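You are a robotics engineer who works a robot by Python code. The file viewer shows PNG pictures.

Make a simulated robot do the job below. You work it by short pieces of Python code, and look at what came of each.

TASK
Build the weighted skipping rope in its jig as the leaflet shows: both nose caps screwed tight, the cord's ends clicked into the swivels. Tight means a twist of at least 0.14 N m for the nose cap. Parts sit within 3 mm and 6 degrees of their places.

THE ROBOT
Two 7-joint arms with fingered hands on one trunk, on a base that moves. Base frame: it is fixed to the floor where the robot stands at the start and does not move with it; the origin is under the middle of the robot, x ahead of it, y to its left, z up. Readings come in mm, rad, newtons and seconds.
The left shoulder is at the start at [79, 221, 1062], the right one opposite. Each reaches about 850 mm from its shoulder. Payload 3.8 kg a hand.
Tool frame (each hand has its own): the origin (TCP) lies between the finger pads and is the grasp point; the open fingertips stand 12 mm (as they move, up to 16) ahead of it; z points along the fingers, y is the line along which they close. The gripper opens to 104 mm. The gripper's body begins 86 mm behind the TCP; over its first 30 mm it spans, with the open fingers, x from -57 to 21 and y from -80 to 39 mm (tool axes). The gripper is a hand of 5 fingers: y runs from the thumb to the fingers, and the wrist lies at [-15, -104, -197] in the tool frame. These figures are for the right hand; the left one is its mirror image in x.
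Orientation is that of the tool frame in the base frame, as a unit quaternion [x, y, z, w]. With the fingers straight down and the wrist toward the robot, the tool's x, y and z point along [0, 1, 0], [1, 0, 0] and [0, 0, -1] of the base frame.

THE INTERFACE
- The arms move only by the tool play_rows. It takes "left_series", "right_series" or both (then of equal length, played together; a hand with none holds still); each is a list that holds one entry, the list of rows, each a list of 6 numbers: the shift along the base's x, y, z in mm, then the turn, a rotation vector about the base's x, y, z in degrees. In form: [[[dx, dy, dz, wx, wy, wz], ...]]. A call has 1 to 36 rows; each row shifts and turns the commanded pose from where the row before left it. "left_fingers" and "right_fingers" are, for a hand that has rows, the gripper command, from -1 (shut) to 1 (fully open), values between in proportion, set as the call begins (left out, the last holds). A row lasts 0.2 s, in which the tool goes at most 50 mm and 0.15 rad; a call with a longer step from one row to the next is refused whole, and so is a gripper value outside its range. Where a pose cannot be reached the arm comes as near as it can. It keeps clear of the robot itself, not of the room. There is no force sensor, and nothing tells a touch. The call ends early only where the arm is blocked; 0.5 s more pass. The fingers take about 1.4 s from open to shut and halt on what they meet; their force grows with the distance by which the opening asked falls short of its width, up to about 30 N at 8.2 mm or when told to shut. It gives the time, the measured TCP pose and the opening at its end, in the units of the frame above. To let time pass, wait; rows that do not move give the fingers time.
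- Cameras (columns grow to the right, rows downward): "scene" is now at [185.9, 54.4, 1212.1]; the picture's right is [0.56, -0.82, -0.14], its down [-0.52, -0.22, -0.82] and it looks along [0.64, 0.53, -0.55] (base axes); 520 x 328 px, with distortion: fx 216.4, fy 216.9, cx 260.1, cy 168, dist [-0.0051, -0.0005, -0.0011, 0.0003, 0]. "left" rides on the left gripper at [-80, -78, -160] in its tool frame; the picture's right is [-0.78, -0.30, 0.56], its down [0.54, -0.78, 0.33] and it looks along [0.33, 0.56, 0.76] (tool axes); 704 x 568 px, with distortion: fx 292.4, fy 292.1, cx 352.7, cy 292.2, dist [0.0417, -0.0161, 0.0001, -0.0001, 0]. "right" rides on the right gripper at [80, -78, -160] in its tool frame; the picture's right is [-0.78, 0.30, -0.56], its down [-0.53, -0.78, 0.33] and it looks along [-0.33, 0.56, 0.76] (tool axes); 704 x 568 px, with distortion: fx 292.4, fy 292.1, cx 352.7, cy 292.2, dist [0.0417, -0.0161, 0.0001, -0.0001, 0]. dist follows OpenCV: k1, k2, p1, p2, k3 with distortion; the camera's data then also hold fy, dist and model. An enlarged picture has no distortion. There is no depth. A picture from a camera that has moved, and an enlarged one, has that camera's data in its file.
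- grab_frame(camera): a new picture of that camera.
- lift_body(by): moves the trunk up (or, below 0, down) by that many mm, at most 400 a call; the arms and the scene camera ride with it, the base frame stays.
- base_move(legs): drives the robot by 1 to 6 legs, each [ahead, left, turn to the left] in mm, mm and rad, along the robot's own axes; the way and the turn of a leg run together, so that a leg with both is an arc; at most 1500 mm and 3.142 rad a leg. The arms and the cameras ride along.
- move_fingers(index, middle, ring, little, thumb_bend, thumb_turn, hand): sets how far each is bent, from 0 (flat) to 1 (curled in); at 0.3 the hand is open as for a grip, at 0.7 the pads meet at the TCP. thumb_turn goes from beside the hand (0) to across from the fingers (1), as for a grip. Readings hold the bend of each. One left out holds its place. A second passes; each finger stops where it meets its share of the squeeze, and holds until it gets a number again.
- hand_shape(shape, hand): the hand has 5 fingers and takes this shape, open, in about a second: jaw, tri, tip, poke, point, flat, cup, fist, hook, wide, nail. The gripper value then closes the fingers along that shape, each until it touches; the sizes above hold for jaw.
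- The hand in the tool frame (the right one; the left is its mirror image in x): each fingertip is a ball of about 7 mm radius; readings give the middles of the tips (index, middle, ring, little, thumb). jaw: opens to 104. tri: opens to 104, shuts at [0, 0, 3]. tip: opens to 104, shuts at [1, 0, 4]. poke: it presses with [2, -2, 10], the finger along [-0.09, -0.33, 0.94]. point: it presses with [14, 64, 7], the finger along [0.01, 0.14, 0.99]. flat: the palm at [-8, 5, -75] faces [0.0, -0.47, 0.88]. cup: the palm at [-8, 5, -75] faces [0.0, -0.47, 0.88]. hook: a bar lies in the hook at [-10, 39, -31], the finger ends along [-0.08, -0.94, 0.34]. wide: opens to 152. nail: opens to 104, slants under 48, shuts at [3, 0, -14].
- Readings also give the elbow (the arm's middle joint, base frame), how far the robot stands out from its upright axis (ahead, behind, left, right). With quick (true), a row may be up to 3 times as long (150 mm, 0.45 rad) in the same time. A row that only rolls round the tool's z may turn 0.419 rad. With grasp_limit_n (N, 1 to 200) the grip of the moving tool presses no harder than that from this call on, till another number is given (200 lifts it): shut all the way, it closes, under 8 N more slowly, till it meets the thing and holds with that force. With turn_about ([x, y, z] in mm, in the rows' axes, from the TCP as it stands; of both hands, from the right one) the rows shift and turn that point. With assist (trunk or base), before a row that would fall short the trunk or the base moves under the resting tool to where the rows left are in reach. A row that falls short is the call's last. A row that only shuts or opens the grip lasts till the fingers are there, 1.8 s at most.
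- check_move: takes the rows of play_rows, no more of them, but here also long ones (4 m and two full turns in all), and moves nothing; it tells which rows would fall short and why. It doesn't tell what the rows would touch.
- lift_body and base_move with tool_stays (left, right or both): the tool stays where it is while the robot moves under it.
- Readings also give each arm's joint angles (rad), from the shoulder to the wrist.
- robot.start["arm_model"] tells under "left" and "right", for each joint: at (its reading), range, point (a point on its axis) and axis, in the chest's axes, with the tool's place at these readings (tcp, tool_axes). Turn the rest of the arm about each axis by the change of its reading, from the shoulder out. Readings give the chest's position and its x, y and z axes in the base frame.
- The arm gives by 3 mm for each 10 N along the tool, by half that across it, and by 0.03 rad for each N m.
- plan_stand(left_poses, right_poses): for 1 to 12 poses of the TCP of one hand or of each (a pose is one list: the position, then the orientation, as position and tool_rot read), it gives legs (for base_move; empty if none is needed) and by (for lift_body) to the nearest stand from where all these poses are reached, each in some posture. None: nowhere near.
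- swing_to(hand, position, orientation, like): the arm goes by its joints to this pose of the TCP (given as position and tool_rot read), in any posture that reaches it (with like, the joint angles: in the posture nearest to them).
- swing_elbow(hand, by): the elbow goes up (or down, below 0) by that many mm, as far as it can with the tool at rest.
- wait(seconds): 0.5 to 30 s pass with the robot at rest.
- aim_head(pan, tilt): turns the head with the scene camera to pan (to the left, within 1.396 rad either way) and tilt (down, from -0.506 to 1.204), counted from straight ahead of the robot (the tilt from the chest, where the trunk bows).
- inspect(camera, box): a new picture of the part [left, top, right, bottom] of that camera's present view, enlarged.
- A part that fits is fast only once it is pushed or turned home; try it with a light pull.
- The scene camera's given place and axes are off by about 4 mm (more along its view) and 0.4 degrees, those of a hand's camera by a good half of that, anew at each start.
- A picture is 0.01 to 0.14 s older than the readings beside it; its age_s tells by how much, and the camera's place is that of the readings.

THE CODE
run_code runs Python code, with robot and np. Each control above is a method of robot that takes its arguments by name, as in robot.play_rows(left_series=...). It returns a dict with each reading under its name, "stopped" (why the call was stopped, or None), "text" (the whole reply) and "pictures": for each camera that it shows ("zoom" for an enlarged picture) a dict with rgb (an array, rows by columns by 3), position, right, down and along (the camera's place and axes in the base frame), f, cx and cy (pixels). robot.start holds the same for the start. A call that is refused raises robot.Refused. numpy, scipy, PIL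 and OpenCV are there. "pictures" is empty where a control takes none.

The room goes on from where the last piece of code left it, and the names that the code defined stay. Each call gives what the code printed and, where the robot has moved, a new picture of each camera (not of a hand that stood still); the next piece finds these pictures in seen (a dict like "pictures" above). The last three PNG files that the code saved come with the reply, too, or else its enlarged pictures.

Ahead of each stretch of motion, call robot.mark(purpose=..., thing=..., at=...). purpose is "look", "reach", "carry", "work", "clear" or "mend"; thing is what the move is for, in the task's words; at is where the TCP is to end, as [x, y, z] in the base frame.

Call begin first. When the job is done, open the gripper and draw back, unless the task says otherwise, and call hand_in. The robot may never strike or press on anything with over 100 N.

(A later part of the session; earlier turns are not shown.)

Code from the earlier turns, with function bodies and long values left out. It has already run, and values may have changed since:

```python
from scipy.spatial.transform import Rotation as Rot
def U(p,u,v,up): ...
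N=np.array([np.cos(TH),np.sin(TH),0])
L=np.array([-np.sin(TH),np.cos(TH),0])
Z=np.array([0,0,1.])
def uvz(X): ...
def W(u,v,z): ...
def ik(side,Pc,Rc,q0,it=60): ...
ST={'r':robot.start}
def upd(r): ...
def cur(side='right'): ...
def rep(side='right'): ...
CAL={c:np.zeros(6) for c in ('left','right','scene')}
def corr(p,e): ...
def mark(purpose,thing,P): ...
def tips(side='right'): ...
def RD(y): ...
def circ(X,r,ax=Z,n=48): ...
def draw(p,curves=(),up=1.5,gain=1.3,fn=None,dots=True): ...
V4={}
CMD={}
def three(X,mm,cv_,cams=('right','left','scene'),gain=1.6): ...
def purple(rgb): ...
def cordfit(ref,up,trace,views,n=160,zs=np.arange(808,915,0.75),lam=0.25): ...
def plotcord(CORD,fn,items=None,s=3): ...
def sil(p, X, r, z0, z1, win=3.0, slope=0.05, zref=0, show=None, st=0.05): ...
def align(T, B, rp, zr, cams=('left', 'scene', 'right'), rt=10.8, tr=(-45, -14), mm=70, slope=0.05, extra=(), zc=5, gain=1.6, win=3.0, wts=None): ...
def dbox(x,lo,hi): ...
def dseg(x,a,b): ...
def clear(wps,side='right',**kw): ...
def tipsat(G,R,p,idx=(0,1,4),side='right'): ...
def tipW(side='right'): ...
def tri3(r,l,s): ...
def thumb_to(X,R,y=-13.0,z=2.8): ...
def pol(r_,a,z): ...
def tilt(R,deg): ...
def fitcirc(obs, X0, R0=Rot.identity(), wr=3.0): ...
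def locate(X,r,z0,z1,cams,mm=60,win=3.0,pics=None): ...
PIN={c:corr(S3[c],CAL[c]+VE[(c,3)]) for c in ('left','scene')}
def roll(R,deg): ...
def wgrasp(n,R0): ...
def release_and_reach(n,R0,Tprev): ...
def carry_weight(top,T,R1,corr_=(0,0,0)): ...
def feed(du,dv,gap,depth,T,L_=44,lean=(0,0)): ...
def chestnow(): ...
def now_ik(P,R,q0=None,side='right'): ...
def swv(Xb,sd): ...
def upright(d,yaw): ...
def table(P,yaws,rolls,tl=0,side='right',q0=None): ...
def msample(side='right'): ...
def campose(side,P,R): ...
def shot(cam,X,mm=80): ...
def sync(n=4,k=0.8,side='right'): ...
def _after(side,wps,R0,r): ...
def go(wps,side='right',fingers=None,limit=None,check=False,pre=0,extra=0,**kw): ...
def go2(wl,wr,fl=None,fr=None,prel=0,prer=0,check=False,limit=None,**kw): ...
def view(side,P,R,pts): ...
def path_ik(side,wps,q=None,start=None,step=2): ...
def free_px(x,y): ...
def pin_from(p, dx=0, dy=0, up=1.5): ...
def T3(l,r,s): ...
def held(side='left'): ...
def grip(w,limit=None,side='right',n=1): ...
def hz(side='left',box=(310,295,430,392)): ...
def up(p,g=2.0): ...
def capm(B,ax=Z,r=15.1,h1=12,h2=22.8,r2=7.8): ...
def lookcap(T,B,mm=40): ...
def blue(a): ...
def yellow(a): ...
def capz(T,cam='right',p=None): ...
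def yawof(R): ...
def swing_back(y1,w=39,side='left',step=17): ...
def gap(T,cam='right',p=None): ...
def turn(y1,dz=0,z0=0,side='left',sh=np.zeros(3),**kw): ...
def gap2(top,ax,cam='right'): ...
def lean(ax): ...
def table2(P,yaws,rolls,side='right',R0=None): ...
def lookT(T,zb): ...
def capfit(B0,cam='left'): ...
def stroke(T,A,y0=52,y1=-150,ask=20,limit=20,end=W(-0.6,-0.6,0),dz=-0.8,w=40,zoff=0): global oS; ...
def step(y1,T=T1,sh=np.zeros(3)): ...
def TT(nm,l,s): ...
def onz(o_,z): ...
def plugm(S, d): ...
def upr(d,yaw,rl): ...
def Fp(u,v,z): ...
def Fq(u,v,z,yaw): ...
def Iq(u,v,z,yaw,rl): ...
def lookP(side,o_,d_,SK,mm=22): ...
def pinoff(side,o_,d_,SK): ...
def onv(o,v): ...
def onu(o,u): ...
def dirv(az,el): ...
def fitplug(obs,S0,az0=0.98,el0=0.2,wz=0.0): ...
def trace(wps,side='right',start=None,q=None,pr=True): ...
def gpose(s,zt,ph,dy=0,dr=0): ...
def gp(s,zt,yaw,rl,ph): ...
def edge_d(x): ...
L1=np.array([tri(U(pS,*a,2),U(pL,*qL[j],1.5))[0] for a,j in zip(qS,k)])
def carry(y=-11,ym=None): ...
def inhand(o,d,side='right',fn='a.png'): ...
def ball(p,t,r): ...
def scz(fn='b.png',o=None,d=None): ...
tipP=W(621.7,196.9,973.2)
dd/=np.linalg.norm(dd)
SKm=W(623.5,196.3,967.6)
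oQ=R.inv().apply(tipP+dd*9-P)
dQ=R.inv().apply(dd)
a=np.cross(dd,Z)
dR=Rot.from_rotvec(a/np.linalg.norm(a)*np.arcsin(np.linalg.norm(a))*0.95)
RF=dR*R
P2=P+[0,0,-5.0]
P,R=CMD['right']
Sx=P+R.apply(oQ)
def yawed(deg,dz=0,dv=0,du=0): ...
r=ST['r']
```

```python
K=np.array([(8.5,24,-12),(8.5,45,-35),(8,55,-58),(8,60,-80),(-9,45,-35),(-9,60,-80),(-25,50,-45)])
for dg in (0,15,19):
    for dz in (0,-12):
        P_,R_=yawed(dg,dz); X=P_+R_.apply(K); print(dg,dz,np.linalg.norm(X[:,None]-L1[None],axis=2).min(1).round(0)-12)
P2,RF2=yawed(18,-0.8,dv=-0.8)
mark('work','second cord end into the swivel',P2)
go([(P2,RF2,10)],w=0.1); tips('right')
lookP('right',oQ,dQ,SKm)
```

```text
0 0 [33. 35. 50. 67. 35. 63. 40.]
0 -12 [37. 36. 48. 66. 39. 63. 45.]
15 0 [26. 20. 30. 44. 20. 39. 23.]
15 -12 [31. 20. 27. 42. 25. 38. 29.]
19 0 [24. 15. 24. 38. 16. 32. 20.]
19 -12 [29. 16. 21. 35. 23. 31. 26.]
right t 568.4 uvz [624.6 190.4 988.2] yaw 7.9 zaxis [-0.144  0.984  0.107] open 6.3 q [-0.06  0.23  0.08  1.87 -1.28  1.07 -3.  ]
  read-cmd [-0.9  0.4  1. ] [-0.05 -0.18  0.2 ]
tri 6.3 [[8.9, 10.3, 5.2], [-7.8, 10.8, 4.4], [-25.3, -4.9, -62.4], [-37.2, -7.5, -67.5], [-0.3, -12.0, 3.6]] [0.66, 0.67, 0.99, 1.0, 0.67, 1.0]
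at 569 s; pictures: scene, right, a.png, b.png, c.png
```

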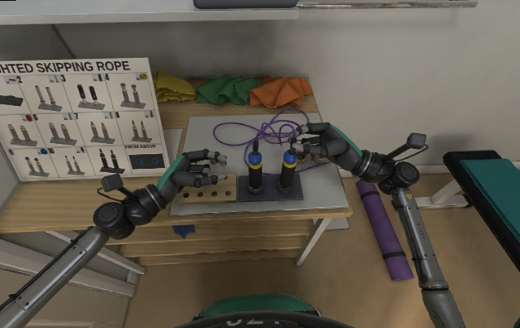

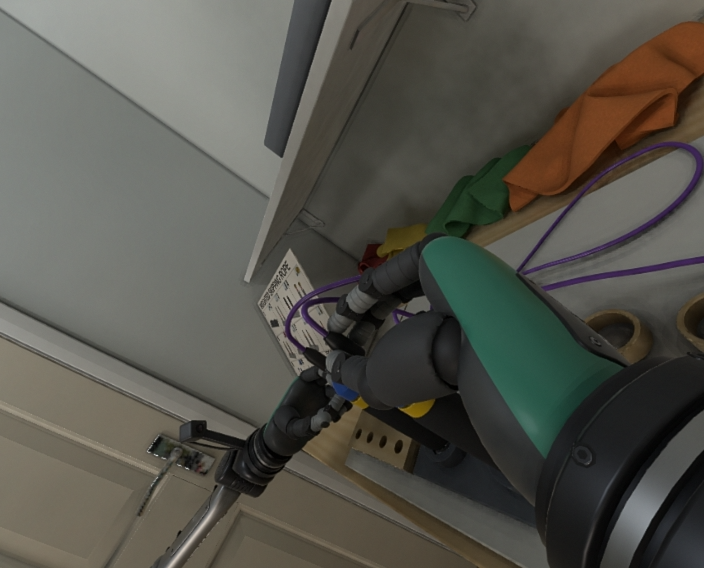

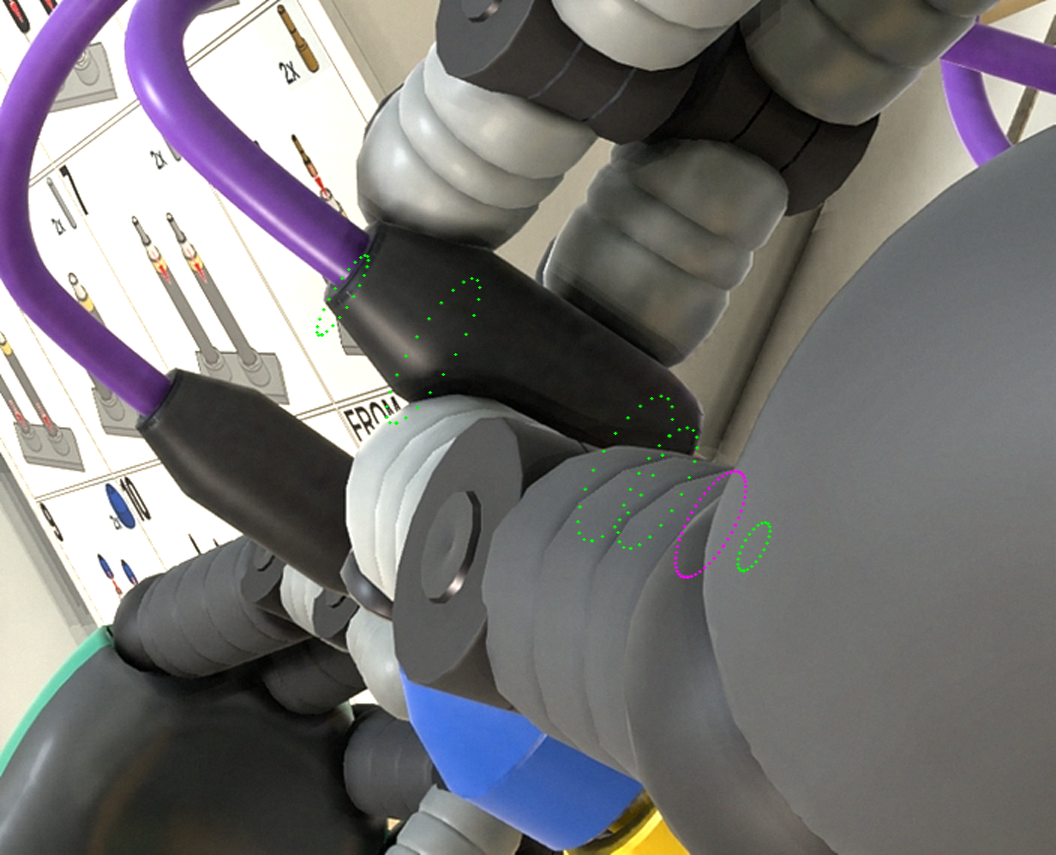

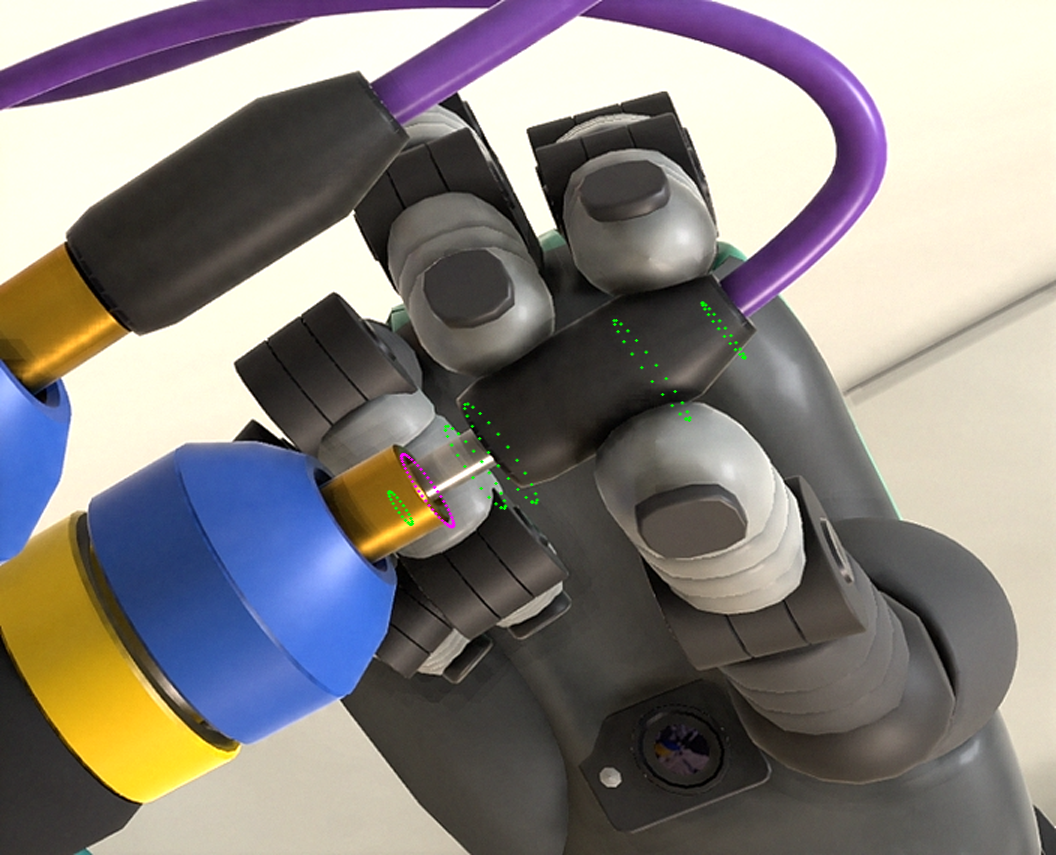

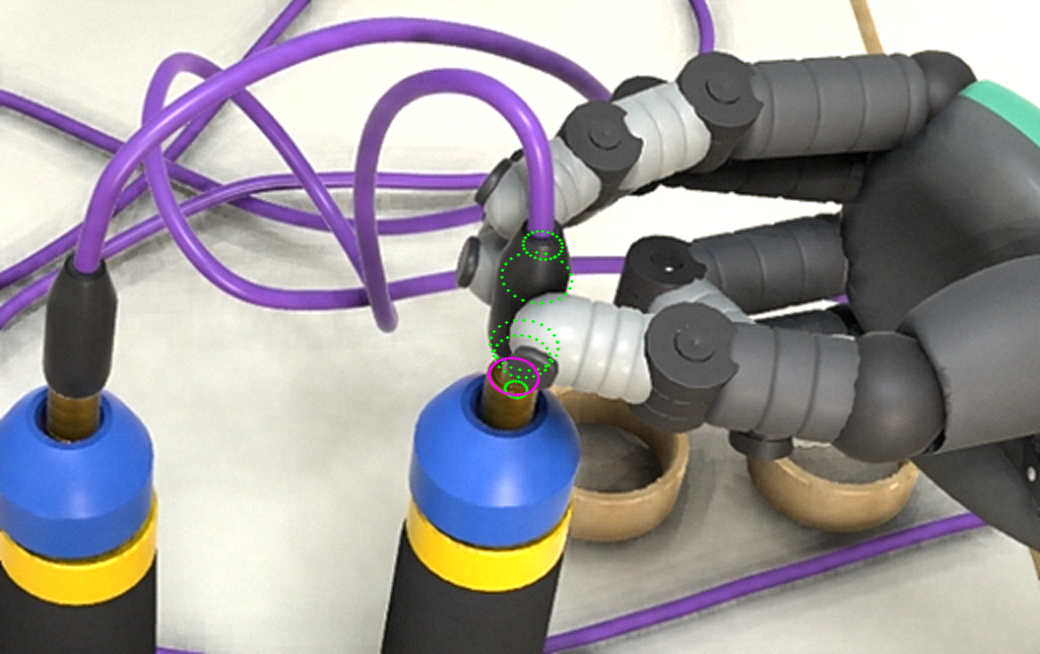

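```python
P,R=CMD['right']
P2=P+W(-0.8,0,-10)-W(0,0,0)
go([(P+[0,0,-19],None,5)],check=True)
mark('work','second cord end into the swivel',P2)
go([(P2,None,5)],fingers=-1.,limit=32,pre=2); tips('right')
lookP('right',oQ,dQ,SKm)
```

```text
6 rows: every row is in reach
right t 570.5 uvz [625.9 192.6 982.7] yaw 7.6 zaxis [-0.139  0.984  0.115] open 2.5 q [-0.05  0.1   0.16  1.84 -1.37  1.18 -3.  ]
  read-cmd [1.2 2.7 5.5] [ 0.34 -0.03 -0.08]
tri 2.5 [[9.8, 13.2, 6.1], [-9.3, 8.7, 4.1], [-25.8, -4.5, -66.0], [-36.7, -4.8, -71.4], [4.8, -7.5, 2.3]] [0.62, 0.68, 1.0, 1.0, 0.69, 1.0]
at 571 s; pictures: scene, right, a.png, b.png, c.png
```

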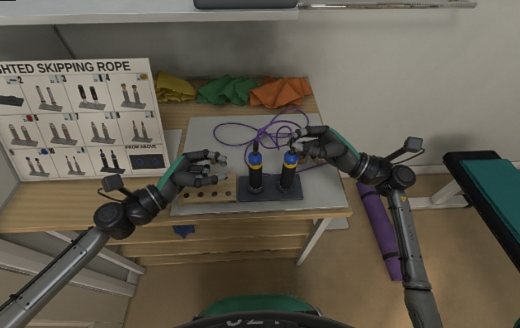

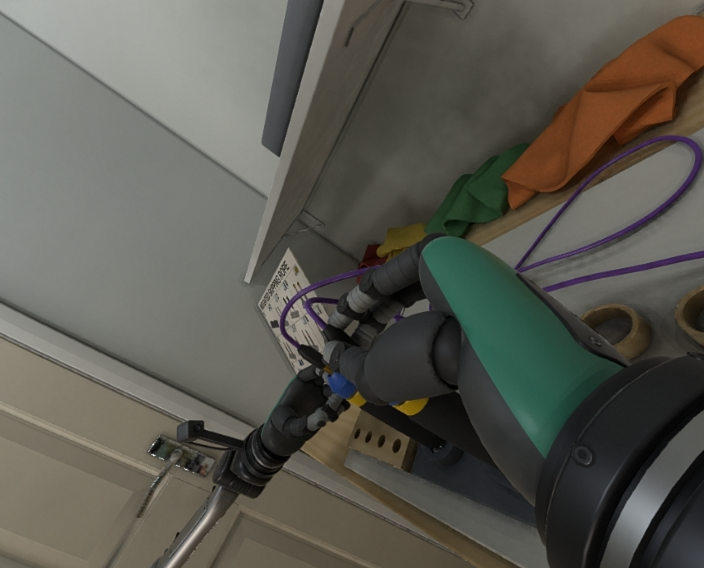

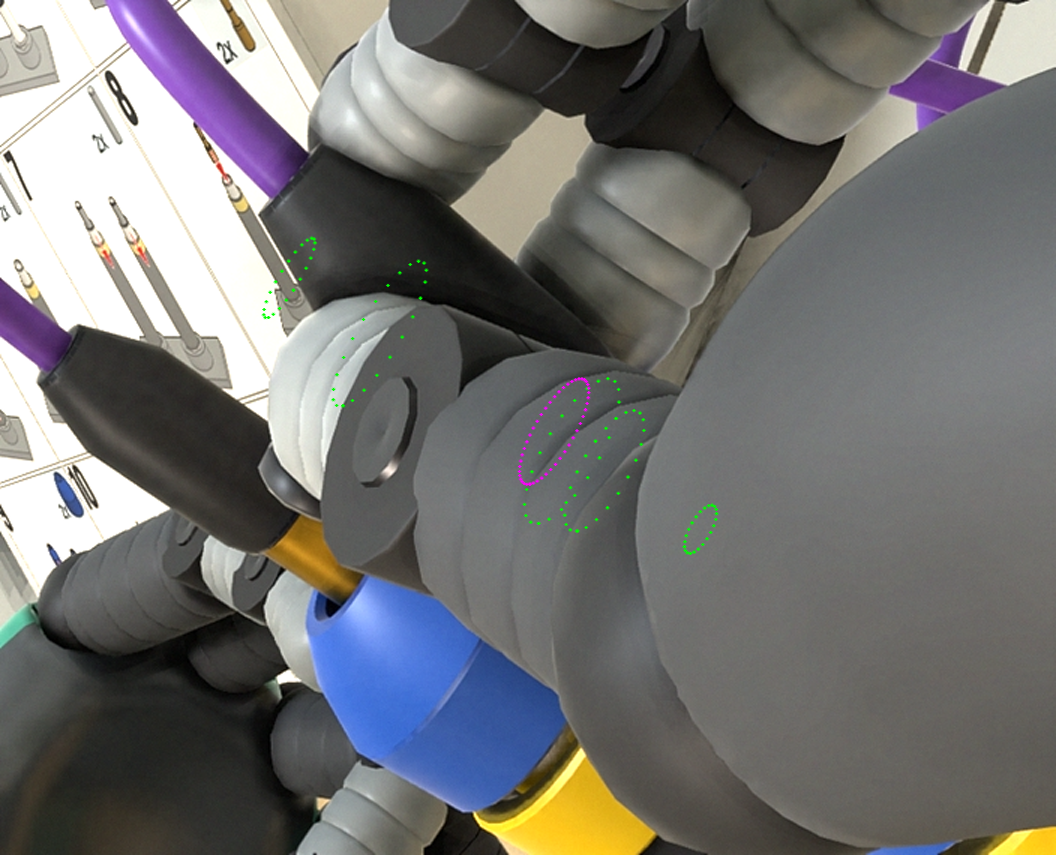

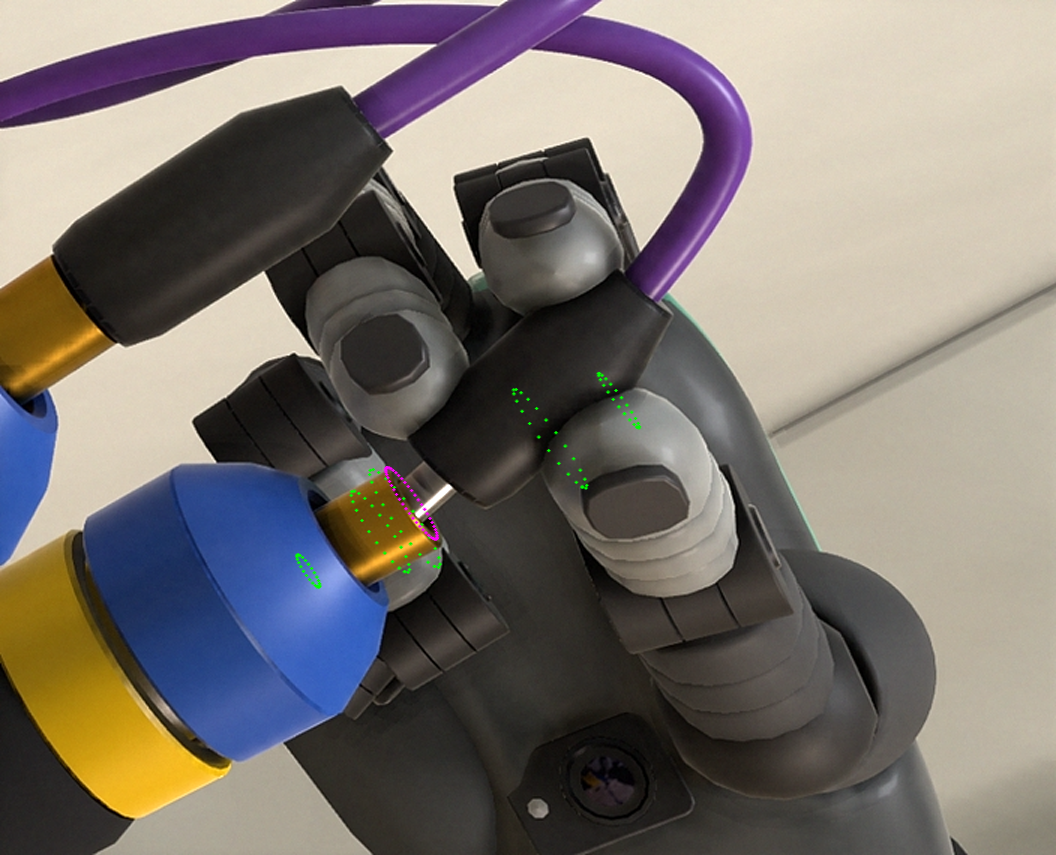

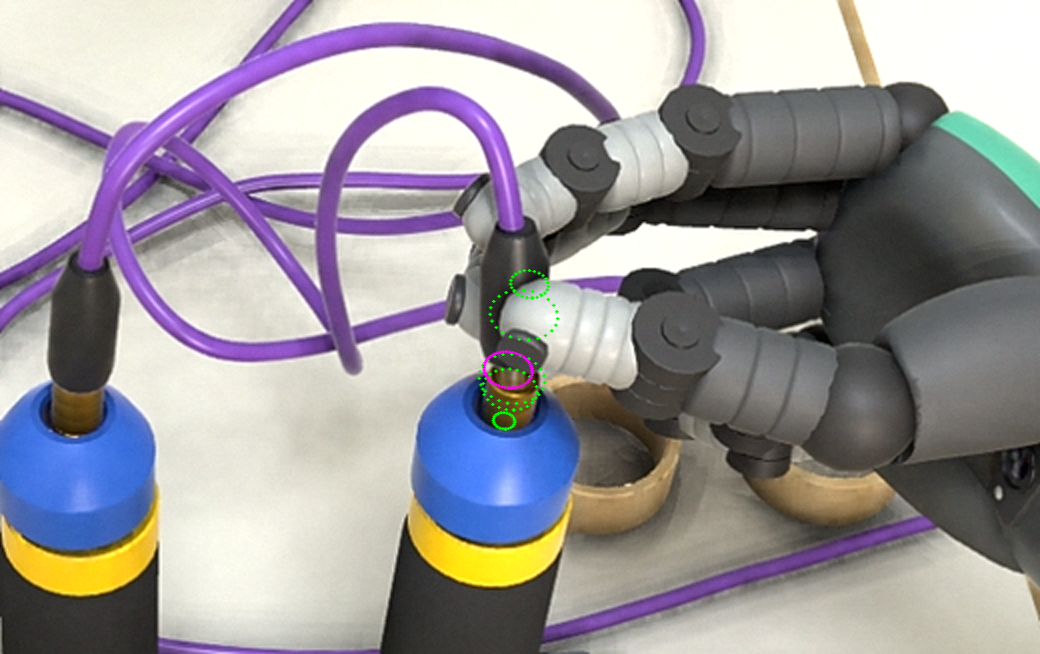

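```python
def meas(rl,rs,sl,ss=None):
    A=T3(rl,None,rs); rear=A[0]
    sock=T3(sl,None,ss)[0] if ss else onv(U(V4['left'],*sl,1.5),196.3)
    d=rear-sock; n=np.linalg.norm(d); d/=n; e=uvz(d*1000)/1000
    print('rear',uvz(rear),A[1],'sock',uvz(sock),'gap %.1f'%(n-28.2),'lean u %.1f v %.1f'%(np.degrees(np.arcsin(e[0])),np.degrees(np.arcsin(e[1])))); return rear,sock
rear,sock=meas((648,287),(513,227),(411,508),(510,381))
print(uvz(CMD['right'][0]))
```

```text
rear [629.7 198.9 999.7] [1.0, 1.0] sock [622.4 196.  966.8] gap 5.6 lean u 12.3 v 4.8
[624.7 190.  977.2]
at 571 s; pictures: none, as the robot has not moved
```

```python
P,R=CMD['right']; piv=sock-[0,0,2+4]
def lean(du,dv,dz=0,dyaw=0,sh=(0,0)):
    dR=Rot.from_rotvec(Z*np.radians(dyaw))*Rot.from_rotvec(np.radians(du)*np.cross(Z,N)+np.radians(dv)*np.cross(Z,L))
    return piv+dR.apply(P-piv)+dz*Z+sh[0]*N+sh[1]*L,dR*R
for du,dv,dy in ((-9,-4,0),(-9,-2,0),(-9,0,0),(-9,-4,6),(-9,-2,6),(-9,-4,10)):
    a,b=lean(du,dv,0,dy); print(du,dv,dy,uvz(a),end=' '); w_=[(a,b,5),(a-[0,0,10],None,5)]; trace(w_,pr=False); go(w_,check=True)
```

```text
-9 -4 0 [622.1 188.9 976.9] min margin -0.23 max step 0.12 [ 0.03 -0.15  0.34  1.71 -1.44  1.44 -3.  ]
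5 rows: right hand would fall short: row 2, 3, 4 (row 2: joint 7 at its end (1 is at the shoulder); short by 2.0 mm and 0.087 rad; another posture of the arm reaches the last pose; with assist the robot looks for a place from which the rows are in reach)
right fingertips at the last pose, as now bent (base frame): [[572.0, 333.0, 979.0], [572.0, 334.0, 960.0], [589.0, 269.0, 931.0], [592.0, 267.0, 919.0], [555.0, 323.0, 970.0]]
-9 -2 0 [622.1 189.4 977.1] min margin -0.22 max step 0.10 [ 0.02 -0.12  0.32  1.73 -1.44  1.42 -3.  ]
5 rows: right hand would fall short: row 2, 3, 4 (row 2: joint 7 at its end (1 is at the shoulder); short by 2.0 mm and 0.087 rad; another posture of the arm reaches the last pose; with assist the robot looks for a place from which the rows are in reach)
right fingertips at the last pose, as now bent (base frame): [[572.0, 334.0, 980.0], [572.0, 334.0, 960.0], [589.0, 268.0, 933.0], [592.0, 266.0, 922.0], [555.0, 324.0, 971.0]]
-9 0 0 [622.1 190.  977.3] min margin -0.21 max step 0.09 [ 0.01 -0.09  0.3   1.75 -1.45  1.39 -3.  ]
5 rows: right hand would fall short: row 2, 3, 5 (row 2: joint 7 at its end (1 is at the shoulder); short by 1.0 mm and 0.087 rad; another posture of the arm reaches the last pose; with assist the robot looks for a place from which the rows are in reach)
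right fingertips at the last pose, as now bent (base frame): [[571.0, 335.0, 980.0], [572.0, 334.0, 960.0], [589.0, 268.0, 936.0], [591.0, 265.0, 924.0], [554.0, 324.0, 971.0]]
-9 -4 6 [622.9 188.9 976.9] min margin -0.21 max step 0.16 [ 0.1  -0.11  0.33  1.63 -1.42  1.53 -3.  ]
5 rows: right hand would fall short: row 2, 3, 4 (row 2: joint 7 at its end (1 is at the shoulder); short by 2.0 mm and 0.122 rad; another posture of the arm reaches the last pose; with assist the robot looks for a place from which the rows are in reach)
right fingertips at the last pose, as now bent (base frame): [[572.0, 334.0, 979.0], [572.0, 335.0, 960.0], [595.0, 272.0, 931.0], [598.0, 270.0, 919.0], [556.0, 322.0, 970.0]]
-9 -2 6 [622.8 189.4 977.1] min margin -0.20 max step 0.15 [ 0.1  -0.09  0.32  1.65 -1.43  1.5  -3.  ]
5 rows: right hand would fall short: row 2, 3, 4 (row 2: joint 7 at its end (1 is at the shoulder); short by 1.0 mm and 0.105 rad; another posture of the arm reaches the last pose; with assist the robot looks for a place from which the rows are in reach)
right fingertips at the last pose, as now bent (base frame): [[572.0, 335.0, 980.0], [572.0, 335.0, 960.0], [595.0, 272.0, 933.0], [598.0, 269.0, 922.0], [556.0, 323.0, 971.0]]
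-9 -4 10 [623.4 188.9 976.9] min margin -0.20 max step 0.14 [ 0.15 -0.09  0.32  1.57 -1.41  1.58 -3.  ]
6 rows: right hand would fall short: row 2, 3, 4 (row 2: joint 7 at its end (1 is at the shoulder); short by 1.0 mm and 0.087 rad; another posture of the arm reaches the last pose; with assist the robot looks for a place from which the rows are in reach)
right fingertips at the last pose, as now bent (base frame): [[572.0, 334.0, 980.0], [571.0, 335.0, 960.0], [599.0, 275.0, 931.0], [602.0, 273.0, 919.0], [557.0, 322.0, 970.0]]
at 571 s; pictures: scene
```

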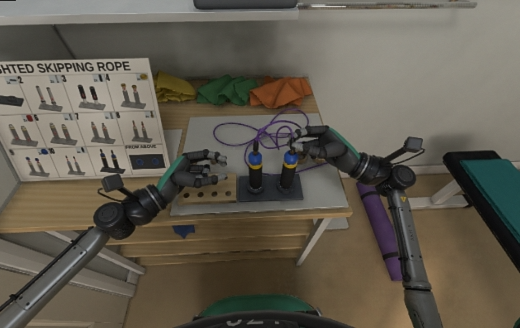

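```python
r=ST['r']; c1=np.array(r['chest position']); A1=np.array(r['chest axes']).T
s0=robot.start; print(s0['chest position'],np.round(s0['chest axes'],3)); print(c1,A1.T.round(3))
bow=lambda A: np.degrees(np.arcsin(-A[2,0]))
print(bow(np.array(s0['chest axes']).T),bow(A1))
a,b=lean(-9,-3,0,0); q0=np.array(r['right_joint angles'])
for dz,db,du in ((-40,0,0),(-80,0,0),(-120,0,0),(-40,3,15),(-80,6,30),(-120,8,45)):
    c=c1+dz*Z+du*N; A=Rot.from_rotvec(np.radians(db)*L).as_matrix()@A1; o=[]
    q=q0
    for P_,R_ in ((P,R),(a,b),(a-[0,0,10],b)):
        q,m,ps=ik('right',A.T@(P_-c),A.T@R_.as_matrix(),q); o.append(round(m,2))
    print(dz,db,o,q.round(2),uvz(c+A@ps[3]))
print(robot.plan_stand(right_poses=[list(a-[0,0,10])+list(b.as_quat())])['text'][:400])
```

```text
[39.5, -0.5, 1072.8] [[ 0.97   0.    -0.243]
 [ 0.     1.    -0.   ]
 [ 0.243  0.     0.97 ]]
[ 126.3  324.9 1208.3] [[ 0.973  0.216 -0.082]
 [-0.217  0.976 -0.   ]
 [ 0.08   0.018  0.997]]
14.063670695062584 4.720782121345341
-40 0 [np.float64(0.11), np.float64(-0.08), np.float64(-0.11)] [ 0.01 -0.07  0.27  1.84 -1.4   1.34 -3.  ] [241.4  78.4 872.2]
-80 0 [np.float64(0.23), np.float64(0.03), np.float64(0.0)] [ 0.01  0.04  0.21  1.94 -1.36  1.22 -3.  ] [240.3  49.6 832.4]
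-120 0 [np.float64(0.35), np.float64(0.14), np.float64(0.11)] [ 0.03  0.13  0.17  2.03 -1.34  1.13 -2.89] [246.8  24.9 795.1]
-40 3 [np.float64(0.11), np.float64(-0.08), np.float64(-0.1)] [ 0.01 -0.07  0.27  1.89 -1.4   1.34 -3.  ] [242.1  80.  870.3]
-80 6 [np.float64(0.24), np.float64(0.04), np.float64(0.01)] [ 0.01  0.03  0.22  2.05 -1.34  1.23 -2.99] [241.3  50.8 829.2]
-120 8 [np.float64(0.25), np.float64(0.16), np.float64(0.13)] [ 0.02  0.12  0.21  2.18 -1.32  1.14 -2.87] [248.5  26.5 790.9]
legs: []
by: 0.0
at 571 s; pictures: scene
```

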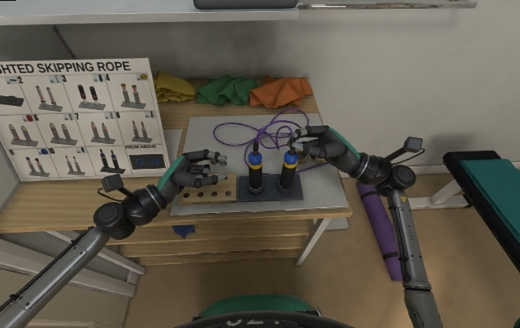

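```python
print({k:s0[k] for k in s0 if k not in ('pictures','text','arm_model') and not k.startswith(('left','right'))})
print({k:r[k] for k in r if k not in ('pictures','text') and not k.startswith(('left','right'))})
PLc,RLc=CMD['left']
for side,(P_,R_) in (('left',CMD['left']),('right',(P+[0,0,5],R))):
    q=np.array(r[side+'_joint angles'])
    for dz in range(0,-131,-13):
        f=-dz/135.5; c=c1+dz*Z; A=Rot.from_rotvec(np.radians(9.3*f)*L).as_matrix()@A1
        c=c+N*40*f
        q,m,ps=ik(side,A.T@(P_-c),A.T@R_.as_matrix(),q,it=9); print(side,dz,q.round(2),round(m,2),uvz(c+A@ps[3]))
```

```text
{'stopped': None, 'time': 0.0, 'trunk travel left (down, up)': [-150.0, 306.0], 'robot x, y, heading': [-1.4, -0.2, -0.002], 'stands out': [567.0, 316.0, 574.0, 320.0], 'chest position': [39.5, -0.5, 1072.8], 'chest axes': [[0.97, 0.0, -0.243], [0.0, 1.0, -0.0001], [0.243, 0.0001, 0.97]], 'head pan, tilt': [0.616, 0.387]}
{'stopped': None, 'time': 570.5, 'trunk travel left (down, up)': [-280.0, 177.0], 'robot x, y, heading': [129.9, 325.9, 0.214], 'stands out': [479.0, 372.0, 486.0, 354.0], 'chest position': [126.3, 324.9, 1208.3], 'chest axes': [[0.9728, 0.2165, -0.0823], [-0.2173, 0.9761, -0.0005], [0.0802, 0.0184, 0.9966]], 'head pan, tilt': [-0.049, 0.85]}
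left 0 [-0.18  0.73 -0.31  2.05  2.01 -0.31  0.02] 0.47 [207.8 696.2 981.2]
left -13 [-0.17  0.78 -0.31  2.1   2.   -0.27  0.08] 0.42 [213.4 707.3 977. ]
left -26 [-0.15  0.83 -0.32  2.14  1.98 -0.23  0.14] 0.37 [220.  718.8 974.2]
left -39 [-0.13  0.89 -0.33  2.19  1.97 -0.19  0.2 ] 0.32 [227.9 730.7 973.1]
left -52 [-0.11  0.96 -0.34  2.24  1.96 -0.14  0.26] 0.28 [237.1 742.9 974.1]
left -65 [-0.08  1.04 -0.35  2.28  1.95 -0.08  0.32] 0.23 [247.7 755.1 977.5]
left -78 [-0.04  1.12 -0.37  2.32  1.96 -0.02  0.38] 0.19 [259.4 766.8 983.3]
left -91 [ 0.01  1.2  -0.39  2.36  1.98  0.03  0.42] 0.15 [271.3 777.  990.6]
left -104 [ 0.05  1.28 -0.41  2.4   2.01  0.08  0.44] 0.11 [281.8 784.9 997.5]
left -117 [ 0.1   1.35 -0.42  2.44  2.06  0.12  0.46] 0.07 [ 290.4  790.7 1003. ]
left -130 [ 0.12  1.41 -0.41  2.48  2.1   0.16  0.47] 0.03 [ 297.3  795.  1007.7]
right 0 [-0.05  0.1   0.16  1.85 -1.38  1.19 -3.  ] 0.0 [225.1  32.4 914. ]
right -13 [-0.04  0.11  0.17  1.9  -1.39  1.18 -2.96] 0.05 [226.2  30.8 900.7]
right -26 [-0.03  0.12  0.17  1.95 -1.39  1.17 -2.91] 0.09 [227.6  27.8 887.6]
right -39 [-0.03  0.13  0.17  1.99 -1.4   1.15 -2.87] 0.13 [229.4  23.8 874.7]
right -52 [-0.02  0.15  0.17  2.04 -1.4   1.14 -2.83] 0.18 [231.6  19.  861.9]
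right -65 [-0.    0.16  0.17  2.08 -1.4   1.12 -2.78] 0.22 [234.4  13.7 849.3]
right -78 [ 0.01  0.18  0.17  2.12 -1.4   1.11 -2.74] 0.26 [237.7   7.9 836.9]
right -91 [ 0.03  0.21  0.17  2.16 -1.41  1.09 -2.69] 0.31 [241.5   1.7 824.7]
right -104 [ 0.04  0.23  0.17  2.19 -1.41  1.07 -2.65] 0.32 [246.   -4.9 812.6]
right -117 [ 0.06  0.25  0.18  2.23 -1.41  1.06 -2.6 ] 0.28 [251.  -11.6 800.7]
right -130 [ 0.08  0.28  0.18  2.26 -1.41  1.04 -2.55] 0.25 [256.7 -18.6 789.1]
at 571 s; pictures: none, as the robot has not moved
```

```python
P2=P+W(-0.8,-0.8,5.5)-W(0,0,0)
mark('mend','second cord end, cocked in the swivel',P2)
go([(P2,None,10)],limit=14); tips('right')
def look2(mm=22):
    P,R=CMD['right']
    for c,fn in zip(('right','left','scene'),'abc'):
        p=shot(c,SKm+[0,0,12],mm); V4[c]=p; draw(p,[(circ(SKm,4.6),1),(circ(SKm+[0,0,33],3.3),0)] if c!='right' else [],1.5 if c!='scene' else 2,2.0,fn=fn+'.png')
look2()
```

```text
right t 571.6 uvz [624.  190.4 983. ] yaw 7.8 zaxis [-0.142  0.984  0.112] open 1.2 q [-0.06  0.16  0.13  1.86 -1.33  1.13 -3.01]
  read-cmd [0.1 1.2 0.3] [ 0.16 -0.02  0.1 ]
tri 1.2 [[10.4, 12.6, 5.3], [-8.5, 10.2, 3.9], [-25.8, -4.5, -66.0], [-36.7, -4.8, -71.4], [3.6, -9.8, 3.1]] [0.64, 0.68, 1.0, 1.0, 0.69, 1.0]
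at 572 s; pictures: scene, a.png, b.png, c.png
```

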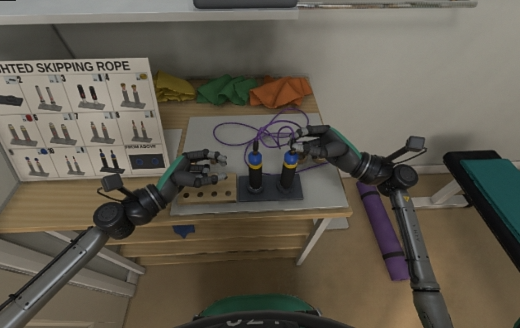

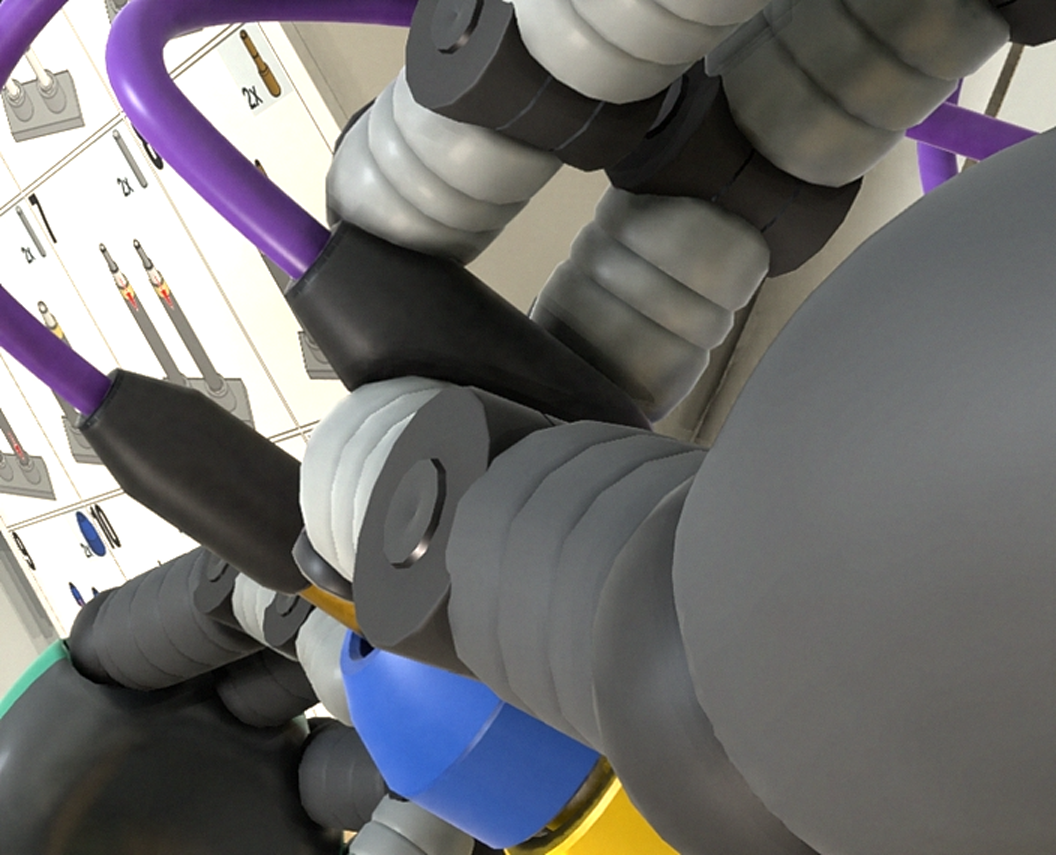

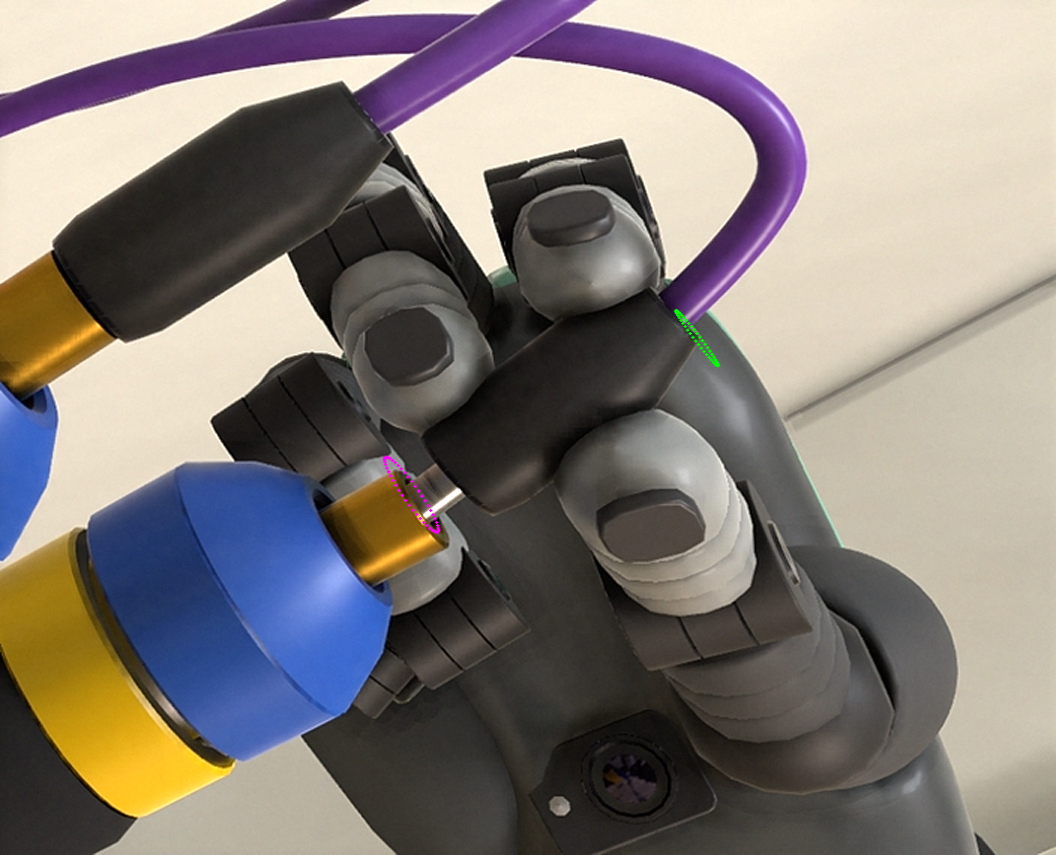

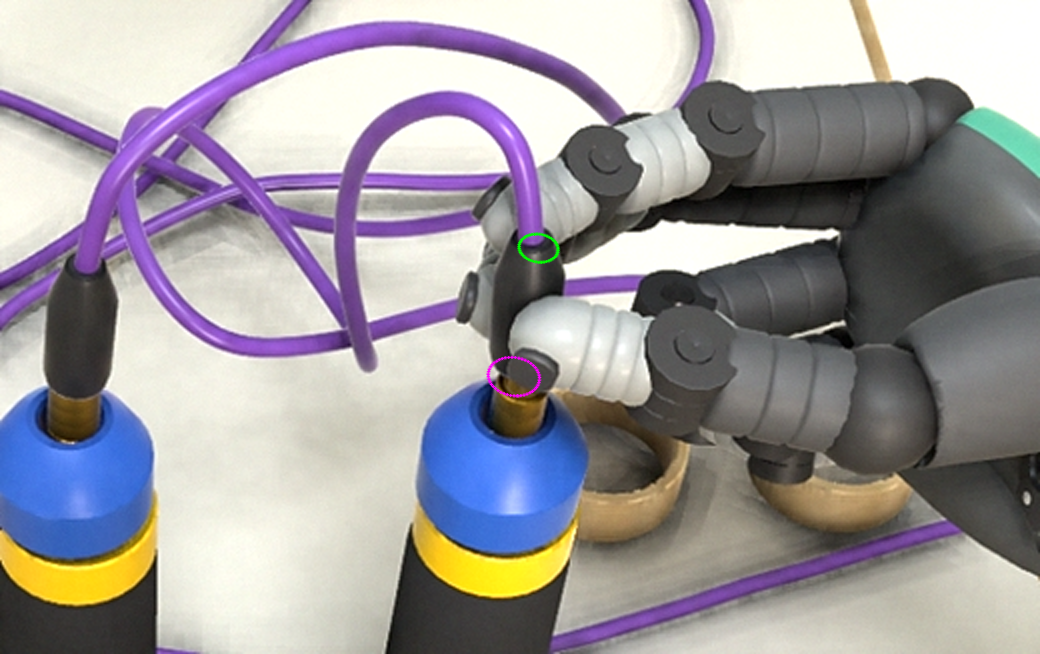

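```python
rear,sock=meas((678,316),(535,240),(418,508),(522,384))
mark('mend','second cord end: room for the wrist',CMD['right'][0])
r=upd(robot.lift_body(by=-80,tool_stays='both')); print(r['stopped'],r['text'][:300]); rep('left'); rep('right'); tips('right')
for s in ('left','right'): print(s,uvz(cur(s)[0]-CMD[s][0]),np.degrees((cur(s)[1]*CMD[s][1].inv()).as_rotvec()).round(2))
print(uvz(np.array(r['chest position'])))
look2()
```

```text
rear [ 626.   196.5 1000.2] [0.3, 0.3] sock [622.2 194.8 967.1] gap 5.2 lean u 6.7 v 2.9
None time: 573.8
left_position: [516.1, 478.9, 926.4]
left_tool_rot: [0.444, 0.603, -0.391, 0.535]
left_opening: 24.9
left_shape: tri
left_bend: [0.59, 0.6, 0.95, 0.96, 0.6, 1.0]
left_fingertips: [[-9.3, 19.4, 4.7], [9.2, 20.2, 3.0], [25.9, -7.6, -54.0], [35.5, -8.3, -62.1], [-1.3, -21.8, 3.1]]
left_join
left t 573.8 uvz [610.6 350.5 926.4] yaw 4.4 zaxis [ 0.077 -0.99  -0.122] open 24.9 q [-0.05  1.15 -0.38  2.35  2.01  0.01  0.34]
right t 573.8 uvz [624.  190.4 983.4] yaw 7.8 zaxis [-0.142  0.984  0.108] open 1.2 q [-0.    0.23  0.16  2.14 -1.38  1.07 -2.72]
tri 1.2 [[11.5, 12.4, 5.5], [-9.0, 10.1, 5.2], [-25.8, -4.5, -66.0], [-36.7, -4.8, -71.4], [3.6, -10.8, 4.5]] [0.64, 0.68, 1.0, 1.0, 0.69, 1.0]
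left [-2.4 -1.5  0.4] [ 0.05 -0.2   0.45]
right [0.1 1.2 0.7] [-0.07 -0.06  0.09]
[ 222.5  287.9 1125.9]
at 574 s; pictures: scene, a.png, b.png, c.png
```

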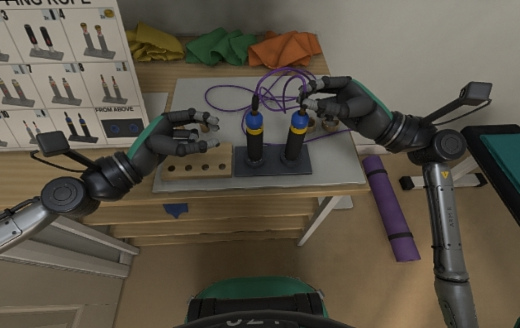

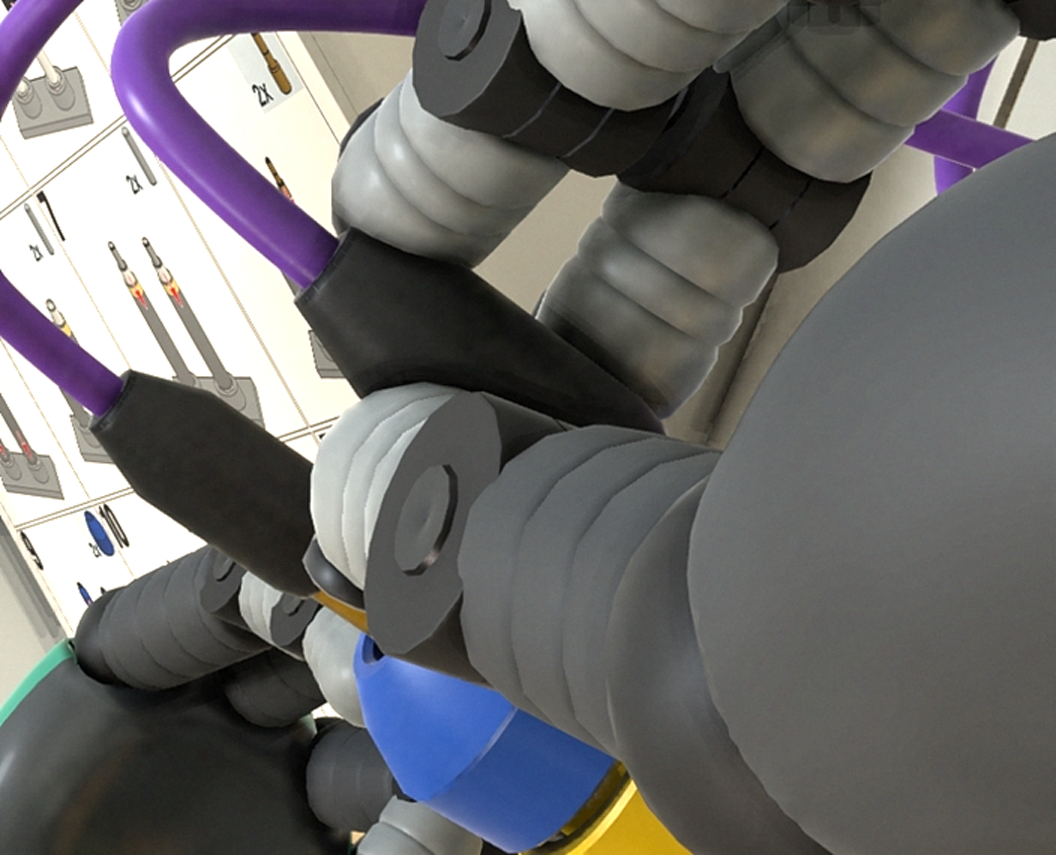

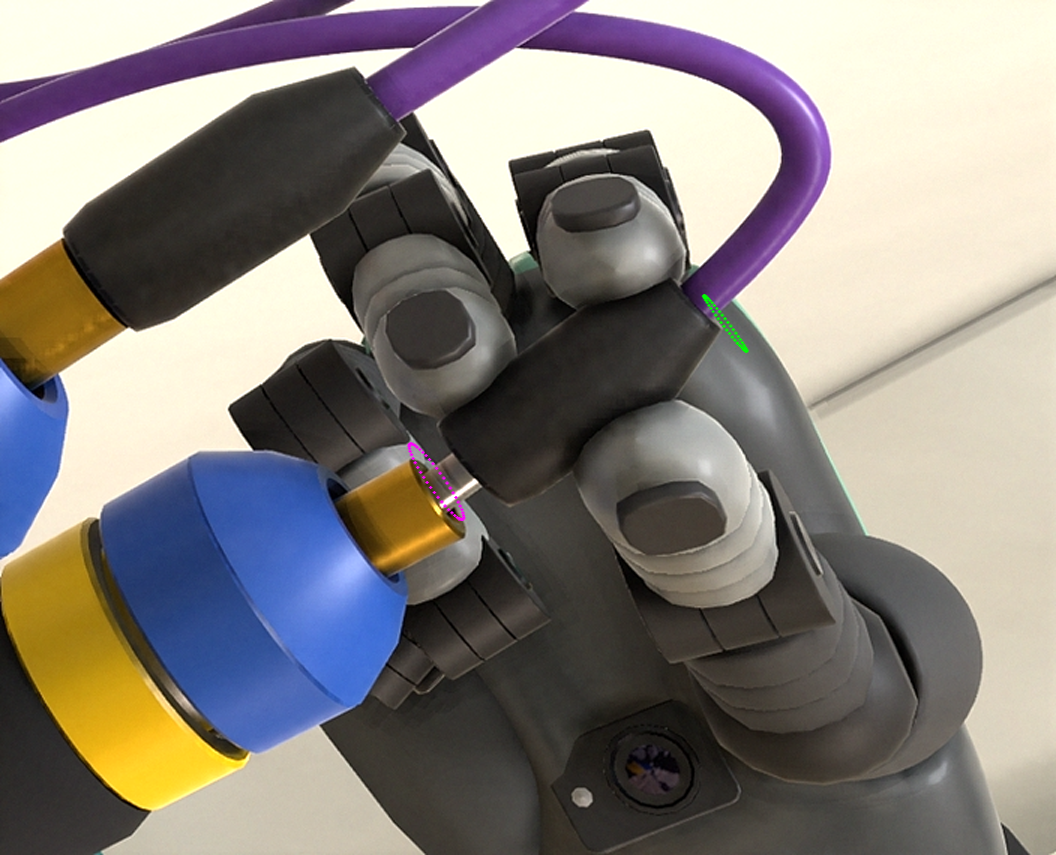

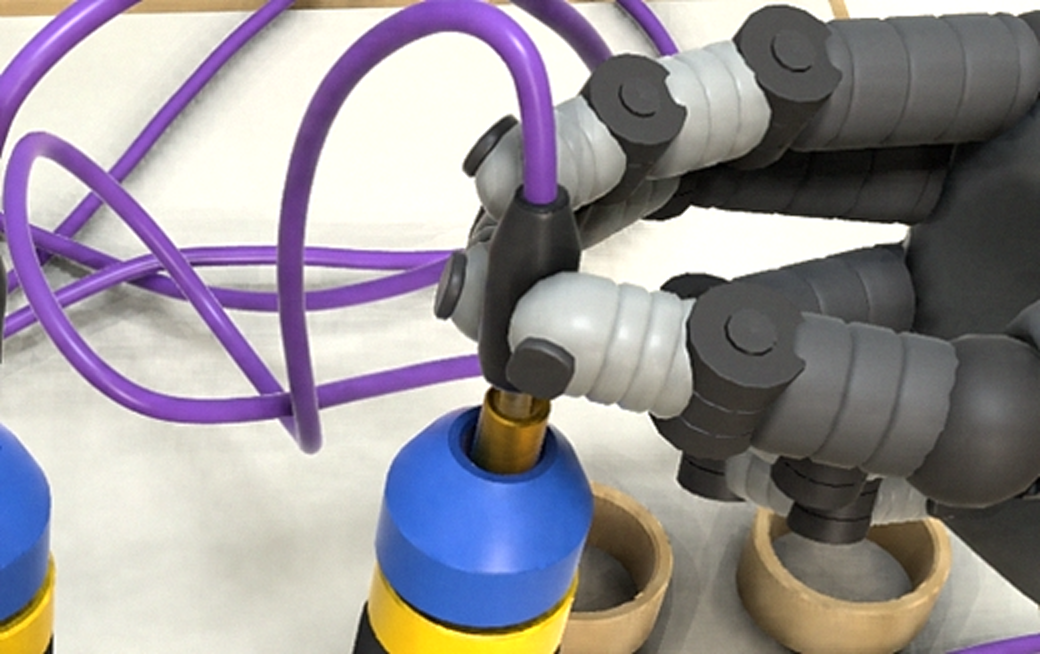

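```python
rear,sock=meas((700,303),(542,199),(438,497),(517,404))
print('cap',uvz(T3((372,528),None,(502,442))[0]))
P,R=CMD['right']; piv=sock-[0,0,2]
for du,dv in ((-9,-2.5),):
    a,b=lean(du,dv,0,0); print(uvz(a),uvz(P)); w_=[(a,b,5),(a-[0,0,16],None,5)]; trace(w_,pr=False); go(w_,check=True)
```

```text
rear [ 662.4  168.7 1030.6] [42.3, 42.3] sock [657.2 170.1 993.1] gap 9.7 lean u 7.9 v -2.1
cap [657.2 172.1 984.8]
[625.6 189.6 978.4] [623.9 189.2 982.7]
min margin 0.01 max step 0.12 [ 0.02  0.04  0.21  2.02 -1.35  1.22 -3.  ]
6 rows: every row is in reach
at 574 s; pictures: scene
```

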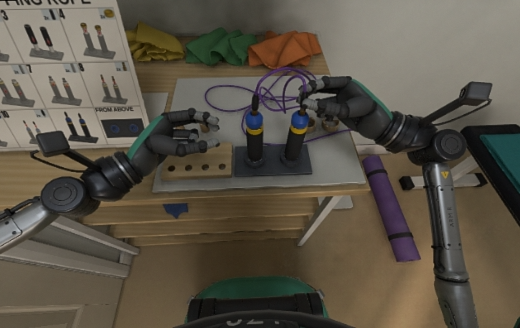

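```python
print(PIN.keys())
old=V4['scene']; PIN.pop('scene',None)
q=corr(old['raw'],CAL['scene']); q['cam']='scene'; V4['scene']=q; print(uvz(q['position']))
rear,sock=meas((700,303),(542,199),(438,497),(517,404))
print('cap',uvz(T3((372,528),None,(502,442))[0]))
```

```text
dict_keys(['scene'])
[ 355.7  283.3 1224.1]
rear [625.9 197.1 999.5] [0.5, 0.5] sock [622.2 194.8 966.4] gap 5.2 lean u 6.4 v 3.8
cap [622.4 195.6 958.9]
at 574 s; pictures: none, as the robot has not moved
```

```python
P,R=CMD['right']; piv=sock-[0,0,2]
a,b=lean(-9,-3,0,0,sh=(0.6,0.3)); print(uvz(a))
w_=[(a-[0,0,1],b,5),(a-[0,0,8],None,5)]
mark('work','second cord end into the swivel',w_[-1][0])
go(w_,fingers=-1.,limit=32,w=0.09); tips('right')
look2()
```

```text
[621.6 188.5 982.4]
right t 575.3 uvz [620.7 189.4 980.2] yaw 7.5 zaxis [-0.164  0.976  0.145] open 0.0 q [-0.01  0.19  0.14  2.06 -1.22  1.08 -3.  ]
  read-cmd [-0.9  0.9  5.8] [ 0.63 -0.29  0.17]
tri 0.0 [[11.5, 12.4, 5.5], [-8.4, 10.2, 5.5], [-24.9, -4.5, -65.9], [-36.7, -4.8, -71.4], [4.8, -9.4, 3.0]] [0.62, 0.67, 1.0, 1.0, 0.7, 1.0]
at 576 s; pictures: scene, right, a.png, b.png, c.png
```

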